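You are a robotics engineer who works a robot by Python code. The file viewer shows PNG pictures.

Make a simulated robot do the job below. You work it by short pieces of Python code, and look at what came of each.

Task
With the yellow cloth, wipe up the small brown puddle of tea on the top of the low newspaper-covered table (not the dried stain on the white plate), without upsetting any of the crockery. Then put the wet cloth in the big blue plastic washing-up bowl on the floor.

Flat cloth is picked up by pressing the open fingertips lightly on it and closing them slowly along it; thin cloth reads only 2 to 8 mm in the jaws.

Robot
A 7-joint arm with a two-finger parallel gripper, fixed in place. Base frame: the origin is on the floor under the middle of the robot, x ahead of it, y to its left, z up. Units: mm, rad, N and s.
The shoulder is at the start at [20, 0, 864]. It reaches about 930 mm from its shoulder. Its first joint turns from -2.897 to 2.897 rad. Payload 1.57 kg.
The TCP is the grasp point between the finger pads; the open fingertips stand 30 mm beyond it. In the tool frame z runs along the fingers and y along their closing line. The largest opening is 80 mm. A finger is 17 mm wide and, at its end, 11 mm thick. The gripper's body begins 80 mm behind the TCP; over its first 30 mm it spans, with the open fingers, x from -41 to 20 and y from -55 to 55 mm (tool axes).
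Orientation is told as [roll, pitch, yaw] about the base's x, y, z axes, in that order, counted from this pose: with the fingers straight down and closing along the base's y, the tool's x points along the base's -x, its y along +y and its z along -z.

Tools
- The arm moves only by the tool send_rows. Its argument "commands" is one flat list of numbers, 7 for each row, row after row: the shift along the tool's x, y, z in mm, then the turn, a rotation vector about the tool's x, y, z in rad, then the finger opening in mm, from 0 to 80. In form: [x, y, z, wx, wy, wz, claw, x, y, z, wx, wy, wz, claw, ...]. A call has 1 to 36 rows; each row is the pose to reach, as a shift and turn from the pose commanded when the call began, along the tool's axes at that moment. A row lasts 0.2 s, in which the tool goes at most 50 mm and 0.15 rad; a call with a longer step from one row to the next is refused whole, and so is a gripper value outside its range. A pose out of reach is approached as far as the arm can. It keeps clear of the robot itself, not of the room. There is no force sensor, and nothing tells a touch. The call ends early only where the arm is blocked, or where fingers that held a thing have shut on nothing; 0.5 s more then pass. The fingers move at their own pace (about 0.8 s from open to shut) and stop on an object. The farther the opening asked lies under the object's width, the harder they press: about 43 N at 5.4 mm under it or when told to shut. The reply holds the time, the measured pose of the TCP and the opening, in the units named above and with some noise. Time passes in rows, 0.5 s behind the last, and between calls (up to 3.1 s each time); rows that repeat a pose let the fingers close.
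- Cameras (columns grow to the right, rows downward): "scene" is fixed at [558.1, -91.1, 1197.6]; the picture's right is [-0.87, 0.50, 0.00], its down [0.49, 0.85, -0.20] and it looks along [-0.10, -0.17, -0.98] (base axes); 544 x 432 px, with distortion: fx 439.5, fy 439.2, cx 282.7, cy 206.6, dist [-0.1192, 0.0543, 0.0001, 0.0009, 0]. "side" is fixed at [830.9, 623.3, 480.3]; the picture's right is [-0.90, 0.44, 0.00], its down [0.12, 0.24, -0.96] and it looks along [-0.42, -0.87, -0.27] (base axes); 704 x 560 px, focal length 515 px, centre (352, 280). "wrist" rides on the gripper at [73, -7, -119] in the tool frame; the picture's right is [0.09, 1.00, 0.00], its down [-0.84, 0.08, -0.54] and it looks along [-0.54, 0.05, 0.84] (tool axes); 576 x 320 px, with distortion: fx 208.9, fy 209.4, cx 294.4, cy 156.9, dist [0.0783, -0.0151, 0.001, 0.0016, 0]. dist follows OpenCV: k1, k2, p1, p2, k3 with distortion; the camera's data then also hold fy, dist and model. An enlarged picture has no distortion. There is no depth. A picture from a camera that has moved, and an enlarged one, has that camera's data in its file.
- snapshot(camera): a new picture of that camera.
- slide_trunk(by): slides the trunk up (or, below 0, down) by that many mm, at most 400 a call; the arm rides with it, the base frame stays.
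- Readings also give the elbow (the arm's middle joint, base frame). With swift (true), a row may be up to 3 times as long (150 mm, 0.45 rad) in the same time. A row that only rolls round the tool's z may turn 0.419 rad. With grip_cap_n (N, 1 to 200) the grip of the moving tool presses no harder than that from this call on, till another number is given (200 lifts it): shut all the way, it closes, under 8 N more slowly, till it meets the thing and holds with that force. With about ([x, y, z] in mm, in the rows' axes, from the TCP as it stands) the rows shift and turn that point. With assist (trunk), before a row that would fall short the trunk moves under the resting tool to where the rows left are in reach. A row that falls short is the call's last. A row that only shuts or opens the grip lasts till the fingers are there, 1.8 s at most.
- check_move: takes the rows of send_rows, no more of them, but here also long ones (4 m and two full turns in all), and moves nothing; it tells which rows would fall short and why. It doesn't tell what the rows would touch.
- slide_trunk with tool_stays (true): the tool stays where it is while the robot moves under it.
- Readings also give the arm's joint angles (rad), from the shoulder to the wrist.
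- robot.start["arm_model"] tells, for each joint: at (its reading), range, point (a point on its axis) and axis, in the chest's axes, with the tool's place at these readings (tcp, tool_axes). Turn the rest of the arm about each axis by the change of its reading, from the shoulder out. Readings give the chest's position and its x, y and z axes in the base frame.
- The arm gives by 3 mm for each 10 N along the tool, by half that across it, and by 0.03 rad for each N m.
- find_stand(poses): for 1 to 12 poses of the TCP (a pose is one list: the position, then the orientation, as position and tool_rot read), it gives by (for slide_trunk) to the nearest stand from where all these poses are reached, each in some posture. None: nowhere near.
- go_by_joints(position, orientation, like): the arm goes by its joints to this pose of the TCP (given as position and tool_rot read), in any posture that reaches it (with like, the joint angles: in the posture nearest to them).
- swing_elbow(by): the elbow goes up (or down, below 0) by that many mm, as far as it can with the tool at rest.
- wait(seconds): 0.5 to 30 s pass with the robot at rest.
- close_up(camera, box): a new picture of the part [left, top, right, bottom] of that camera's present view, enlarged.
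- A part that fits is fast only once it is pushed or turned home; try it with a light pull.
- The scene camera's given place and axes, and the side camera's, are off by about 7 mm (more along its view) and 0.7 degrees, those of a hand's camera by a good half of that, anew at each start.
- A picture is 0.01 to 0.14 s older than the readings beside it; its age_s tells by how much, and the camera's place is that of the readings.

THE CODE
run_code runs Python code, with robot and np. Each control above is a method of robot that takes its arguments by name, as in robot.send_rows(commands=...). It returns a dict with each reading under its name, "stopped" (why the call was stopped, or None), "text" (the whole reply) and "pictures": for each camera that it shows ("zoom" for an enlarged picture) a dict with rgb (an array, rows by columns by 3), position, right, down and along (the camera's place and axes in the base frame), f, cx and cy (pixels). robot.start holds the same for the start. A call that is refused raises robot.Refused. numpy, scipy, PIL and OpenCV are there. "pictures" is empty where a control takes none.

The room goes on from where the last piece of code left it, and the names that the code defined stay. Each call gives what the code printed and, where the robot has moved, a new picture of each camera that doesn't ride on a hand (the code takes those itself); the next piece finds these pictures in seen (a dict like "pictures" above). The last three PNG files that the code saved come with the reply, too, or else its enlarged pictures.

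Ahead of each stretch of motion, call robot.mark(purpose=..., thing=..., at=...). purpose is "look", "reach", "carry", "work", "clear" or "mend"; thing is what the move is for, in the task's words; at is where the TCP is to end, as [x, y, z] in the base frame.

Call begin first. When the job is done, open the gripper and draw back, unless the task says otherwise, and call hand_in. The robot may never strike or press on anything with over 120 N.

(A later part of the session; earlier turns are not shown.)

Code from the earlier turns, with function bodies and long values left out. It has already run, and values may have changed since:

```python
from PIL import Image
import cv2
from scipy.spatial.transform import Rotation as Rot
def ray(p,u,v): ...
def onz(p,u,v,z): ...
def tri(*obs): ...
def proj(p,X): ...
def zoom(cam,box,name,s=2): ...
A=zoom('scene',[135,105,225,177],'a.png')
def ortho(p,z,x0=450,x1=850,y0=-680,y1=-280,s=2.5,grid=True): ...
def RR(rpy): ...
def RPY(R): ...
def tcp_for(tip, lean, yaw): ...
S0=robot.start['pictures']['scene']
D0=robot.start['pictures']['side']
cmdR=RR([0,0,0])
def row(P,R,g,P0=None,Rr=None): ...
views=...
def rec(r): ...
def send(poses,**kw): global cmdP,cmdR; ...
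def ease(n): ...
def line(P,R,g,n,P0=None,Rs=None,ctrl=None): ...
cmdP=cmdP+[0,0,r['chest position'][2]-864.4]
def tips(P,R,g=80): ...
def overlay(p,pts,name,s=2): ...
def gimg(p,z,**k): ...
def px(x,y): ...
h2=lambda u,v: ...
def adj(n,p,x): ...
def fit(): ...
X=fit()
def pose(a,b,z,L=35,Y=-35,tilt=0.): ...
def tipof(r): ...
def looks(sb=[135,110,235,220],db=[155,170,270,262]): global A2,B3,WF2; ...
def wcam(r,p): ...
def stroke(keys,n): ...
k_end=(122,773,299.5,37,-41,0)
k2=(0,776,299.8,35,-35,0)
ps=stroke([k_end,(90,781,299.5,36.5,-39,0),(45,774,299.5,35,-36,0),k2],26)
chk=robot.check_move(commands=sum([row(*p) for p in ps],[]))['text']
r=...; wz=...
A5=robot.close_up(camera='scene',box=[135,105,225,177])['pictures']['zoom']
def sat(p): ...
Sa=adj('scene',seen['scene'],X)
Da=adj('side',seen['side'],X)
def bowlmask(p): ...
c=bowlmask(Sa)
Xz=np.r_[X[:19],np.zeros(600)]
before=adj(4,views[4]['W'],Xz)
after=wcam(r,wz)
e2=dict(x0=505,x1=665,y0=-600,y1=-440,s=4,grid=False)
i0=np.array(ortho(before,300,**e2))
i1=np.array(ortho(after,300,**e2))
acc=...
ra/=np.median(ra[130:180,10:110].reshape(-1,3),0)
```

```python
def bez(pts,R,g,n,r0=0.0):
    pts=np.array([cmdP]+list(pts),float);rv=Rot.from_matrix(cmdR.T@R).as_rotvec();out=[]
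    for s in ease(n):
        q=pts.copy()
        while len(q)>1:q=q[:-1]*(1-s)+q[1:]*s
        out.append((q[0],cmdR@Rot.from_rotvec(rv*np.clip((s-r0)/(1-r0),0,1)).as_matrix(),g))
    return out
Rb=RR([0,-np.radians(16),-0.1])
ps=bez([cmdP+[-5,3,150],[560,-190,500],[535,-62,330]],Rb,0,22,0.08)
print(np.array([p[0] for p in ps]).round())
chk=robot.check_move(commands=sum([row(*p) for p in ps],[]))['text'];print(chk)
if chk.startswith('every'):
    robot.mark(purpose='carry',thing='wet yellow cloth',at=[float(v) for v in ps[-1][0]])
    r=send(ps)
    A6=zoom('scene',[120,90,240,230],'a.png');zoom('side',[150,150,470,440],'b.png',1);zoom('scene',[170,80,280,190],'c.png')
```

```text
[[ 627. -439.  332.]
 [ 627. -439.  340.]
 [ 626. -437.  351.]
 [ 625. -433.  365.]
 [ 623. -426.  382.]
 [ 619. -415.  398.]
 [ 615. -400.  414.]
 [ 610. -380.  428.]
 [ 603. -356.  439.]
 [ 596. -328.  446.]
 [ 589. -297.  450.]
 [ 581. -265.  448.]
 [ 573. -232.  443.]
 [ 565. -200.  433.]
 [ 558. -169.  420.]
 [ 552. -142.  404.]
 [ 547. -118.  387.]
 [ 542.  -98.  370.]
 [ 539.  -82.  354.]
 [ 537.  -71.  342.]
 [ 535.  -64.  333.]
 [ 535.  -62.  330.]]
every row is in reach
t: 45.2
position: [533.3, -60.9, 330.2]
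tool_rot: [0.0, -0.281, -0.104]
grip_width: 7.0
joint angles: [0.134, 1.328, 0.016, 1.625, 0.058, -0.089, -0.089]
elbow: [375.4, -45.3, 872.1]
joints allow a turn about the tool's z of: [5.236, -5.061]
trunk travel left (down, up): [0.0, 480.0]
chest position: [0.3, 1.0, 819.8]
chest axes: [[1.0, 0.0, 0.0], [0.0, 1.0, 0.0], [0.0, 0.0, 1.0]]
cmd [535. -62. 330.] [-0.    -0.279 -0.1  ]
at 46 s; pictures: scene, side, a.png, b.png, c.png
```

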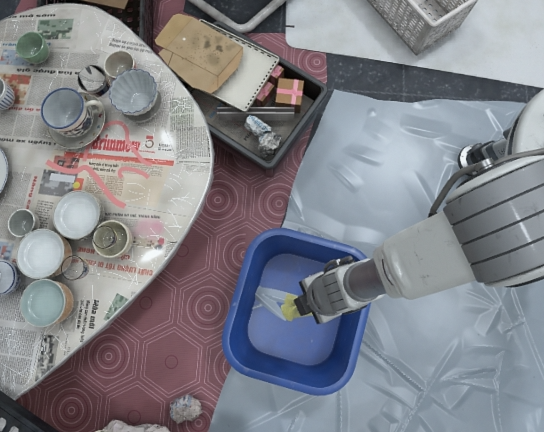

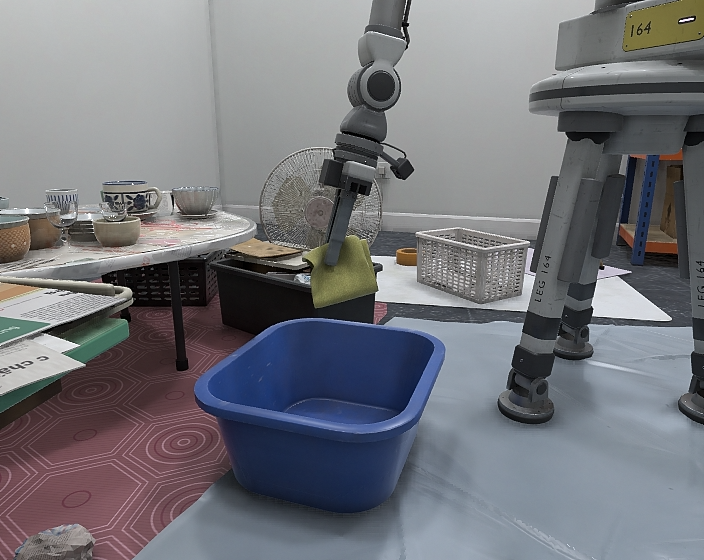

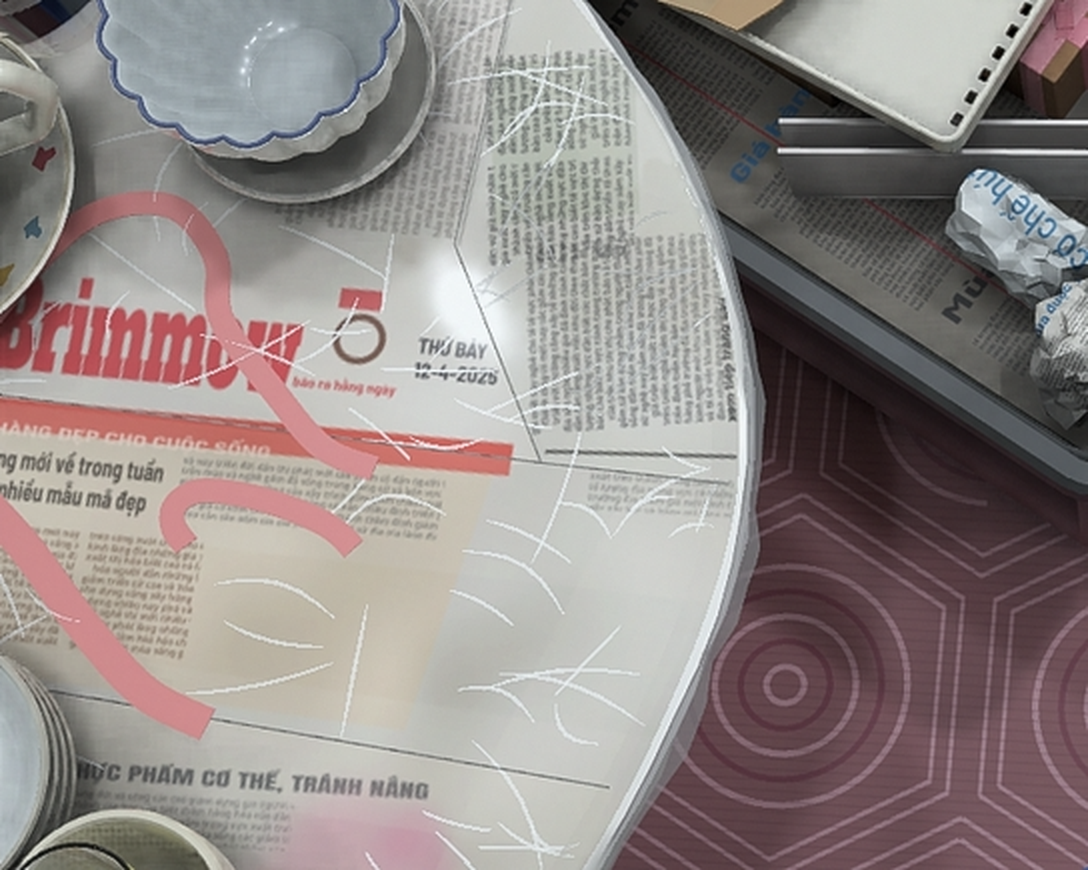

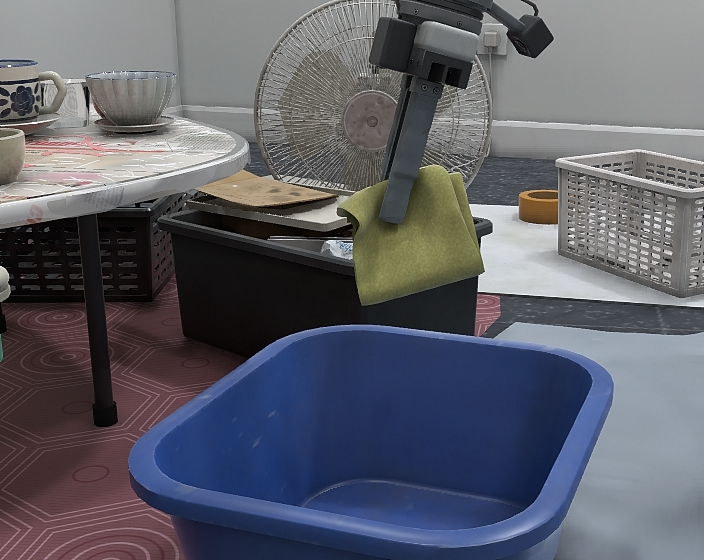

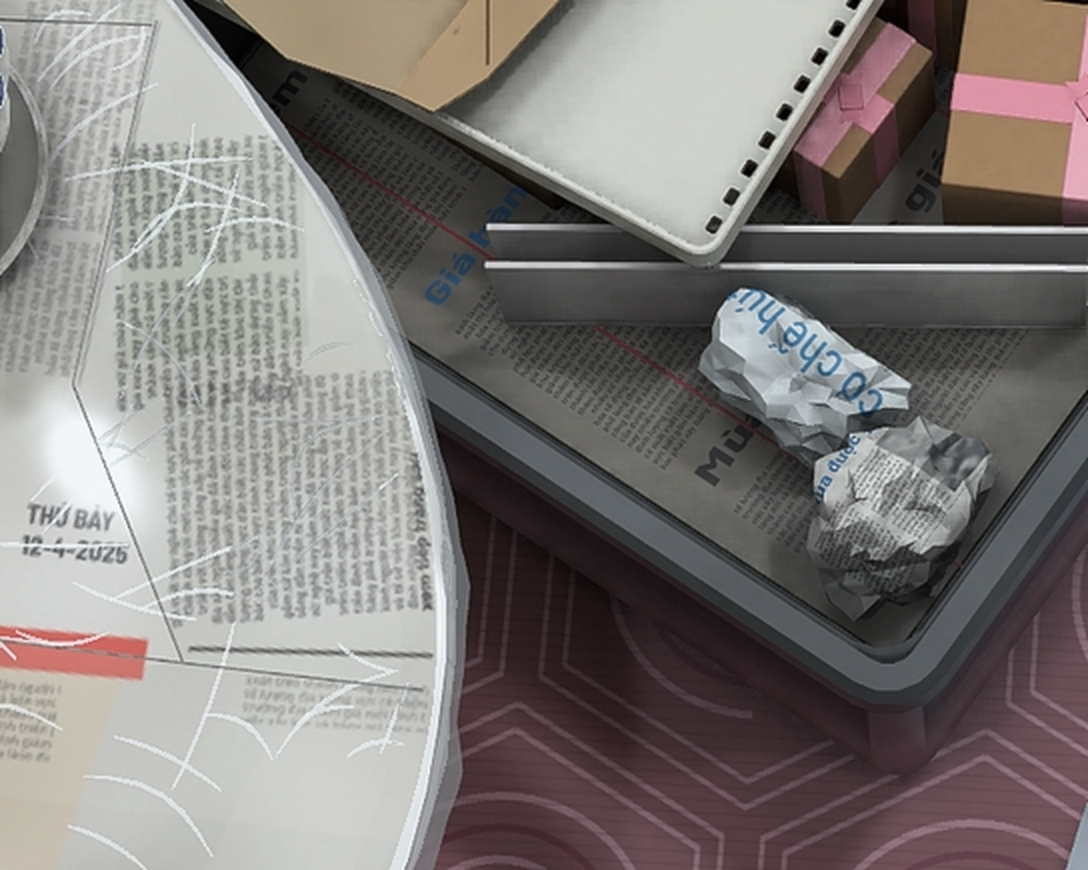

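```python
for tgt,L in [([528,-56,92],20),([525,-56,96],20),([525,-56,100],20),([530,-52,105],18)]:
    ps=line(tgt,RR([0,-np.radians(L),-0.1]),0,12)
    chk=robot.check_move(commands=sum([row(*p) for p in ps],[]))['text'];print(tgt,chk)
    if chk.startswith('every'):break
if chk.startswith('every'):
    robot.mark(purpose='carry',thing='wet yellow cloth',at=[float(v) for v in tgt])
    r=send(ps)
    if r['stopped'] is None and r['position'][2]<115:
        robot.mark(purpose='clear',thing='wet yellow cloth',at=[float(v) for v in tgt])
        r=send([(cmdP,cmdR,70)])
    zoom('wrist',[0,0,576,320],'w.png');zoom('side',[180,280,460,520],'b.png',1)
```

```text
[528, -56, 92] every row is in reach
t: 51.1
position: [527.6, -55.5, 94.9]
tool_rot: [0.001, -0.347, -0.104]
grip_width: 7.0
joint angles: [0.115, 2.063, 0.009, 0.78, 0.061, -0.049, -0.079]
elbow: [320.4, -32.0, 620.4]
joints allow a turn about the tool's z of: [0.0, 0.0]
trunk travel left (down, up): [0.0, 480.0]
chest position: [0.3, 1.0, 819.8]
chest axes: [[1.0, 0.0, 0.0], [0.0, 1.0, 0.0], [0.0, 0.0, 1.0]]
cmd [528. -56.  92.] [-0.    -0.349 -0.1  ]
t: 52.5
position: [527.6, -55.7, 94.9]
tool_rot: [0.001, -0.347, -0.099]
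grip_width: 70.1
joint angles: [0.119, 2.063, 0.014, 0.78, 0.052, -0.049, -0.084]
elbow: [314.8, -33.0, 617.3]
joints allow a turn about the tool's z of: [0.0, 0.0]
trunk travel left (down, up): [0.0, 480.0]
chest position: [0.3, 1.0, 819.8]
chest axes: [[1.0, 0.0, 0.0], [0.0, 1.0, 0.0], [0.0, 0.0, 1.0]]
cmd [528. -56.  92.] [-0.    -0.349 -0.1  ]
at 53 s; pictures: scene, side, w.png, b.png
```

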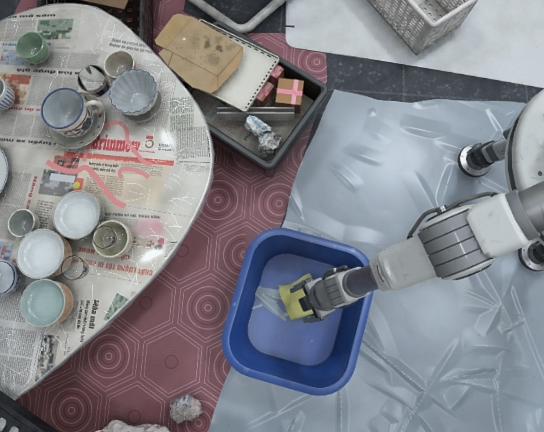

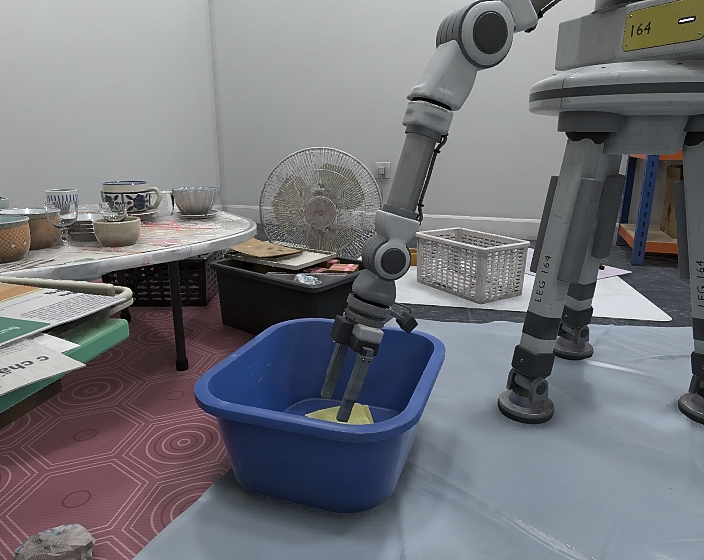

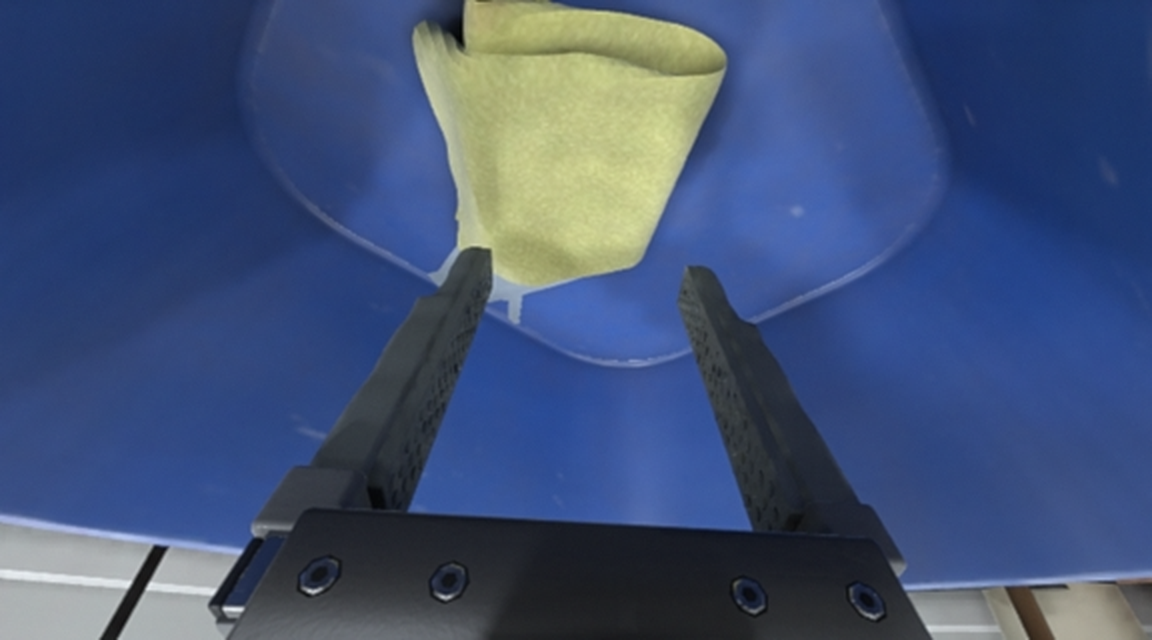

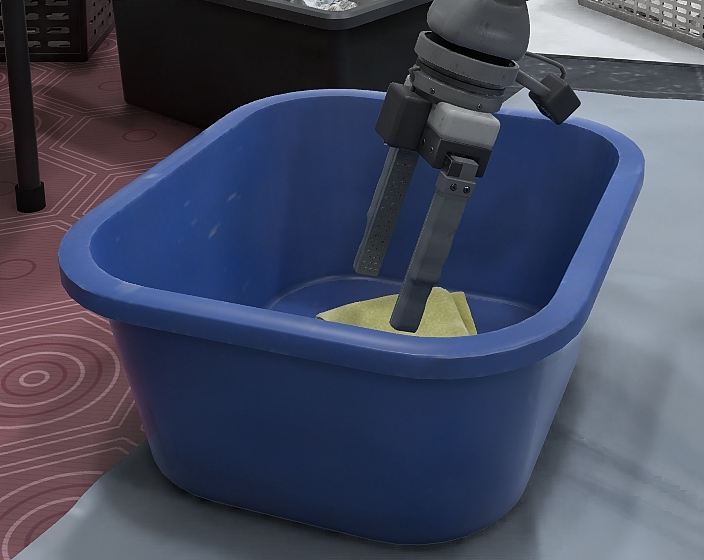

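```python
tgt=[505,-54,360]
robot.mark(purpose='clear',thing='wet yellow cloth',at=[float(v) for v in tgt])
r=send(line(tgt,cmdR,80,10))
zoom('scene',[0,0,400,400],'a.png')
out=[]
for cam,p0 in(('scene',S0),('side',D0)):
    n=robot.snapshot(camera=cam)['pictures'][cam]['rgb'].astype('f');o=p0['rgb'].astype('f')
    n*=np.median(o/(n+.01))
    out.append(cv2.resize(np.clip(np.abs(cv2.GaussianBlur(n-o,(0,0),0.8))*4,0,255).astype('uint8'),(704,560)))
Image.fromarray(np.hstack(out)).save('diff.png')
zoom('side',[150,190,330,370],'b.png',1);
```

```text
t: 55.2
position: [504.4, -53.3, 362.9]
tool_rot: [0.001, -0.347, -0.097]
grip_width: 79.6
joint angles: [0.105, 1.223, -0.007, 1.84, -0.035, -0.269, 0.026]
elbow: [366.7, -35.6, 911.5]
joints allow a turn about the tool's z of: [5.061, -5.061]
trunk travel left (down, up): [0.0, 480.0]
chest position: [1.3, -0.3, 820.2]
chest axes: [[1.0, 0.0, 0.0], [0.0, 1.0, 0.0], [0.0, 0.0, 1.0]]
cmd [505. -54. 360.] [-0.    -0.349 -0.1  ]
at 55 s; pictures: scene, side, a.png, diff.png, b.png
```

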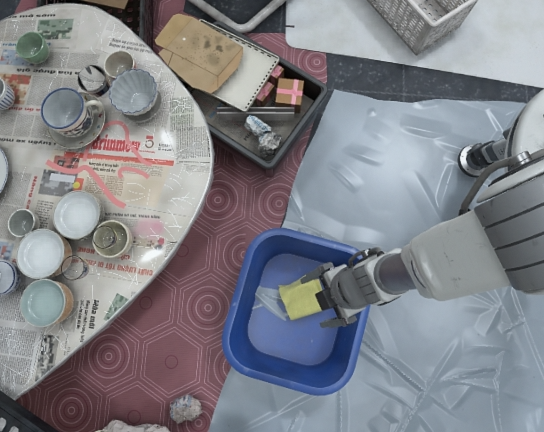

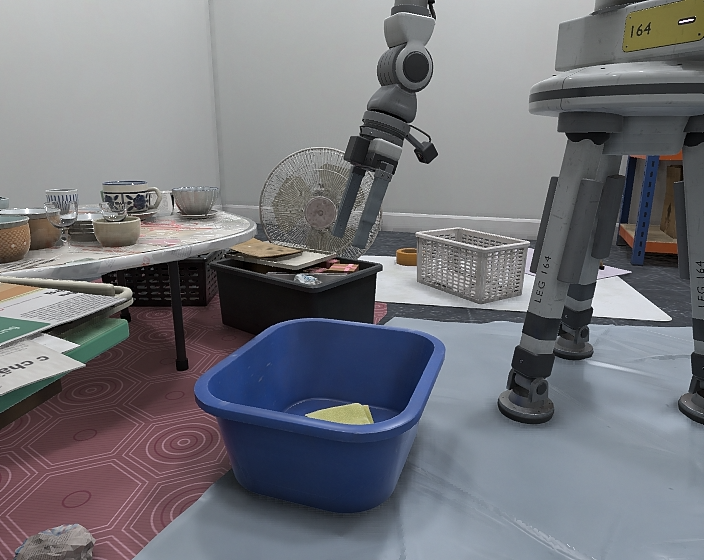

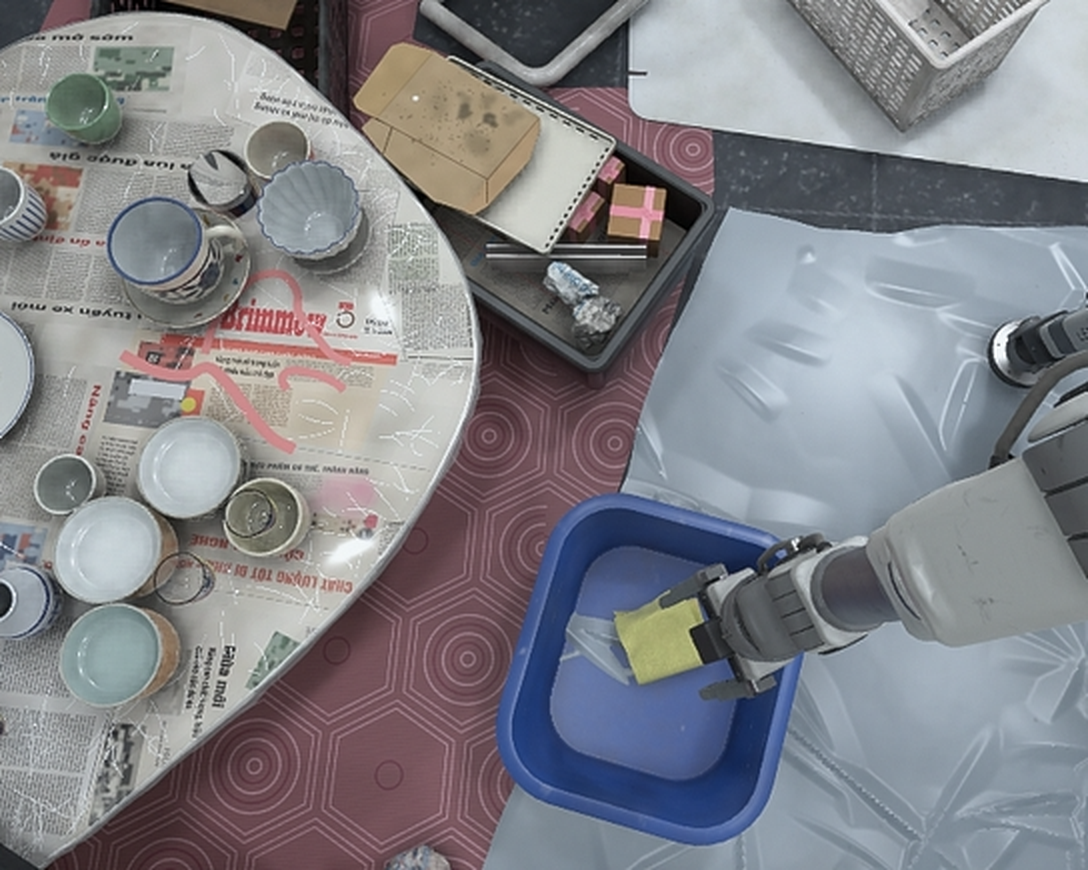

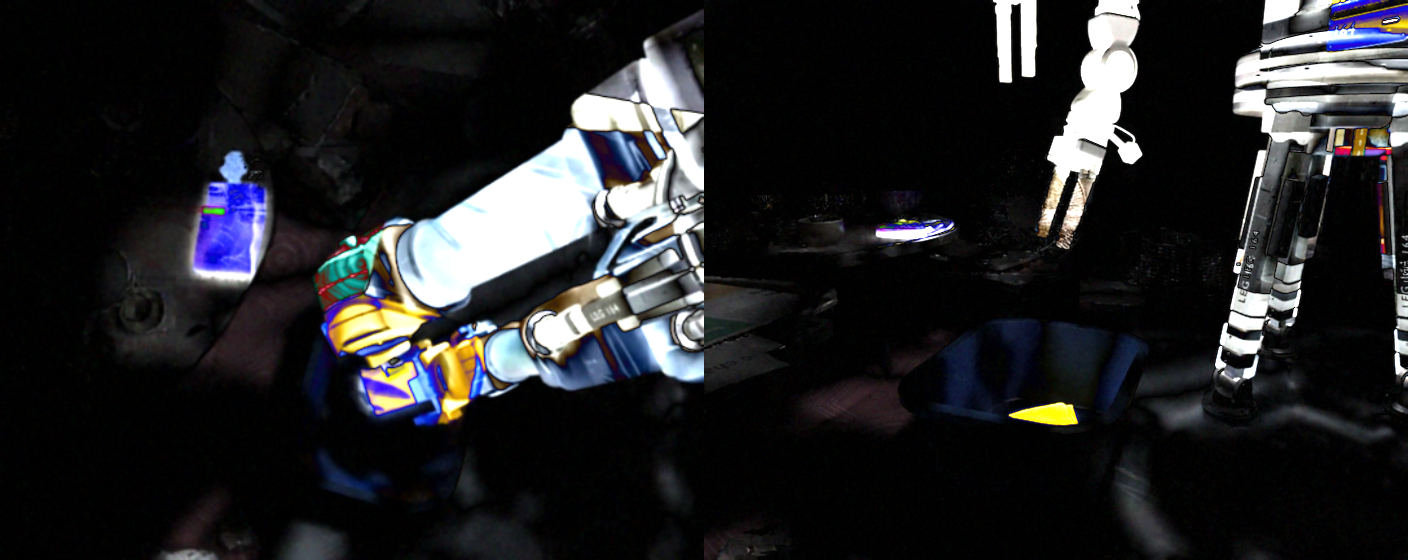

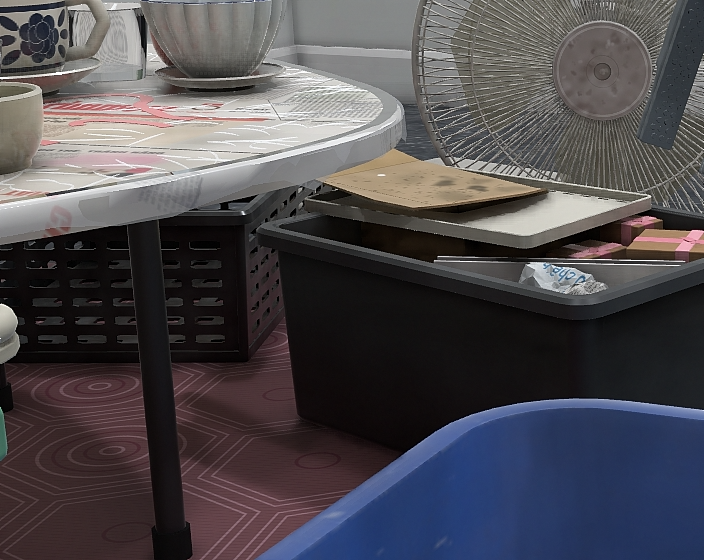

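Request:
hand_in()

```text
Handed in.
```

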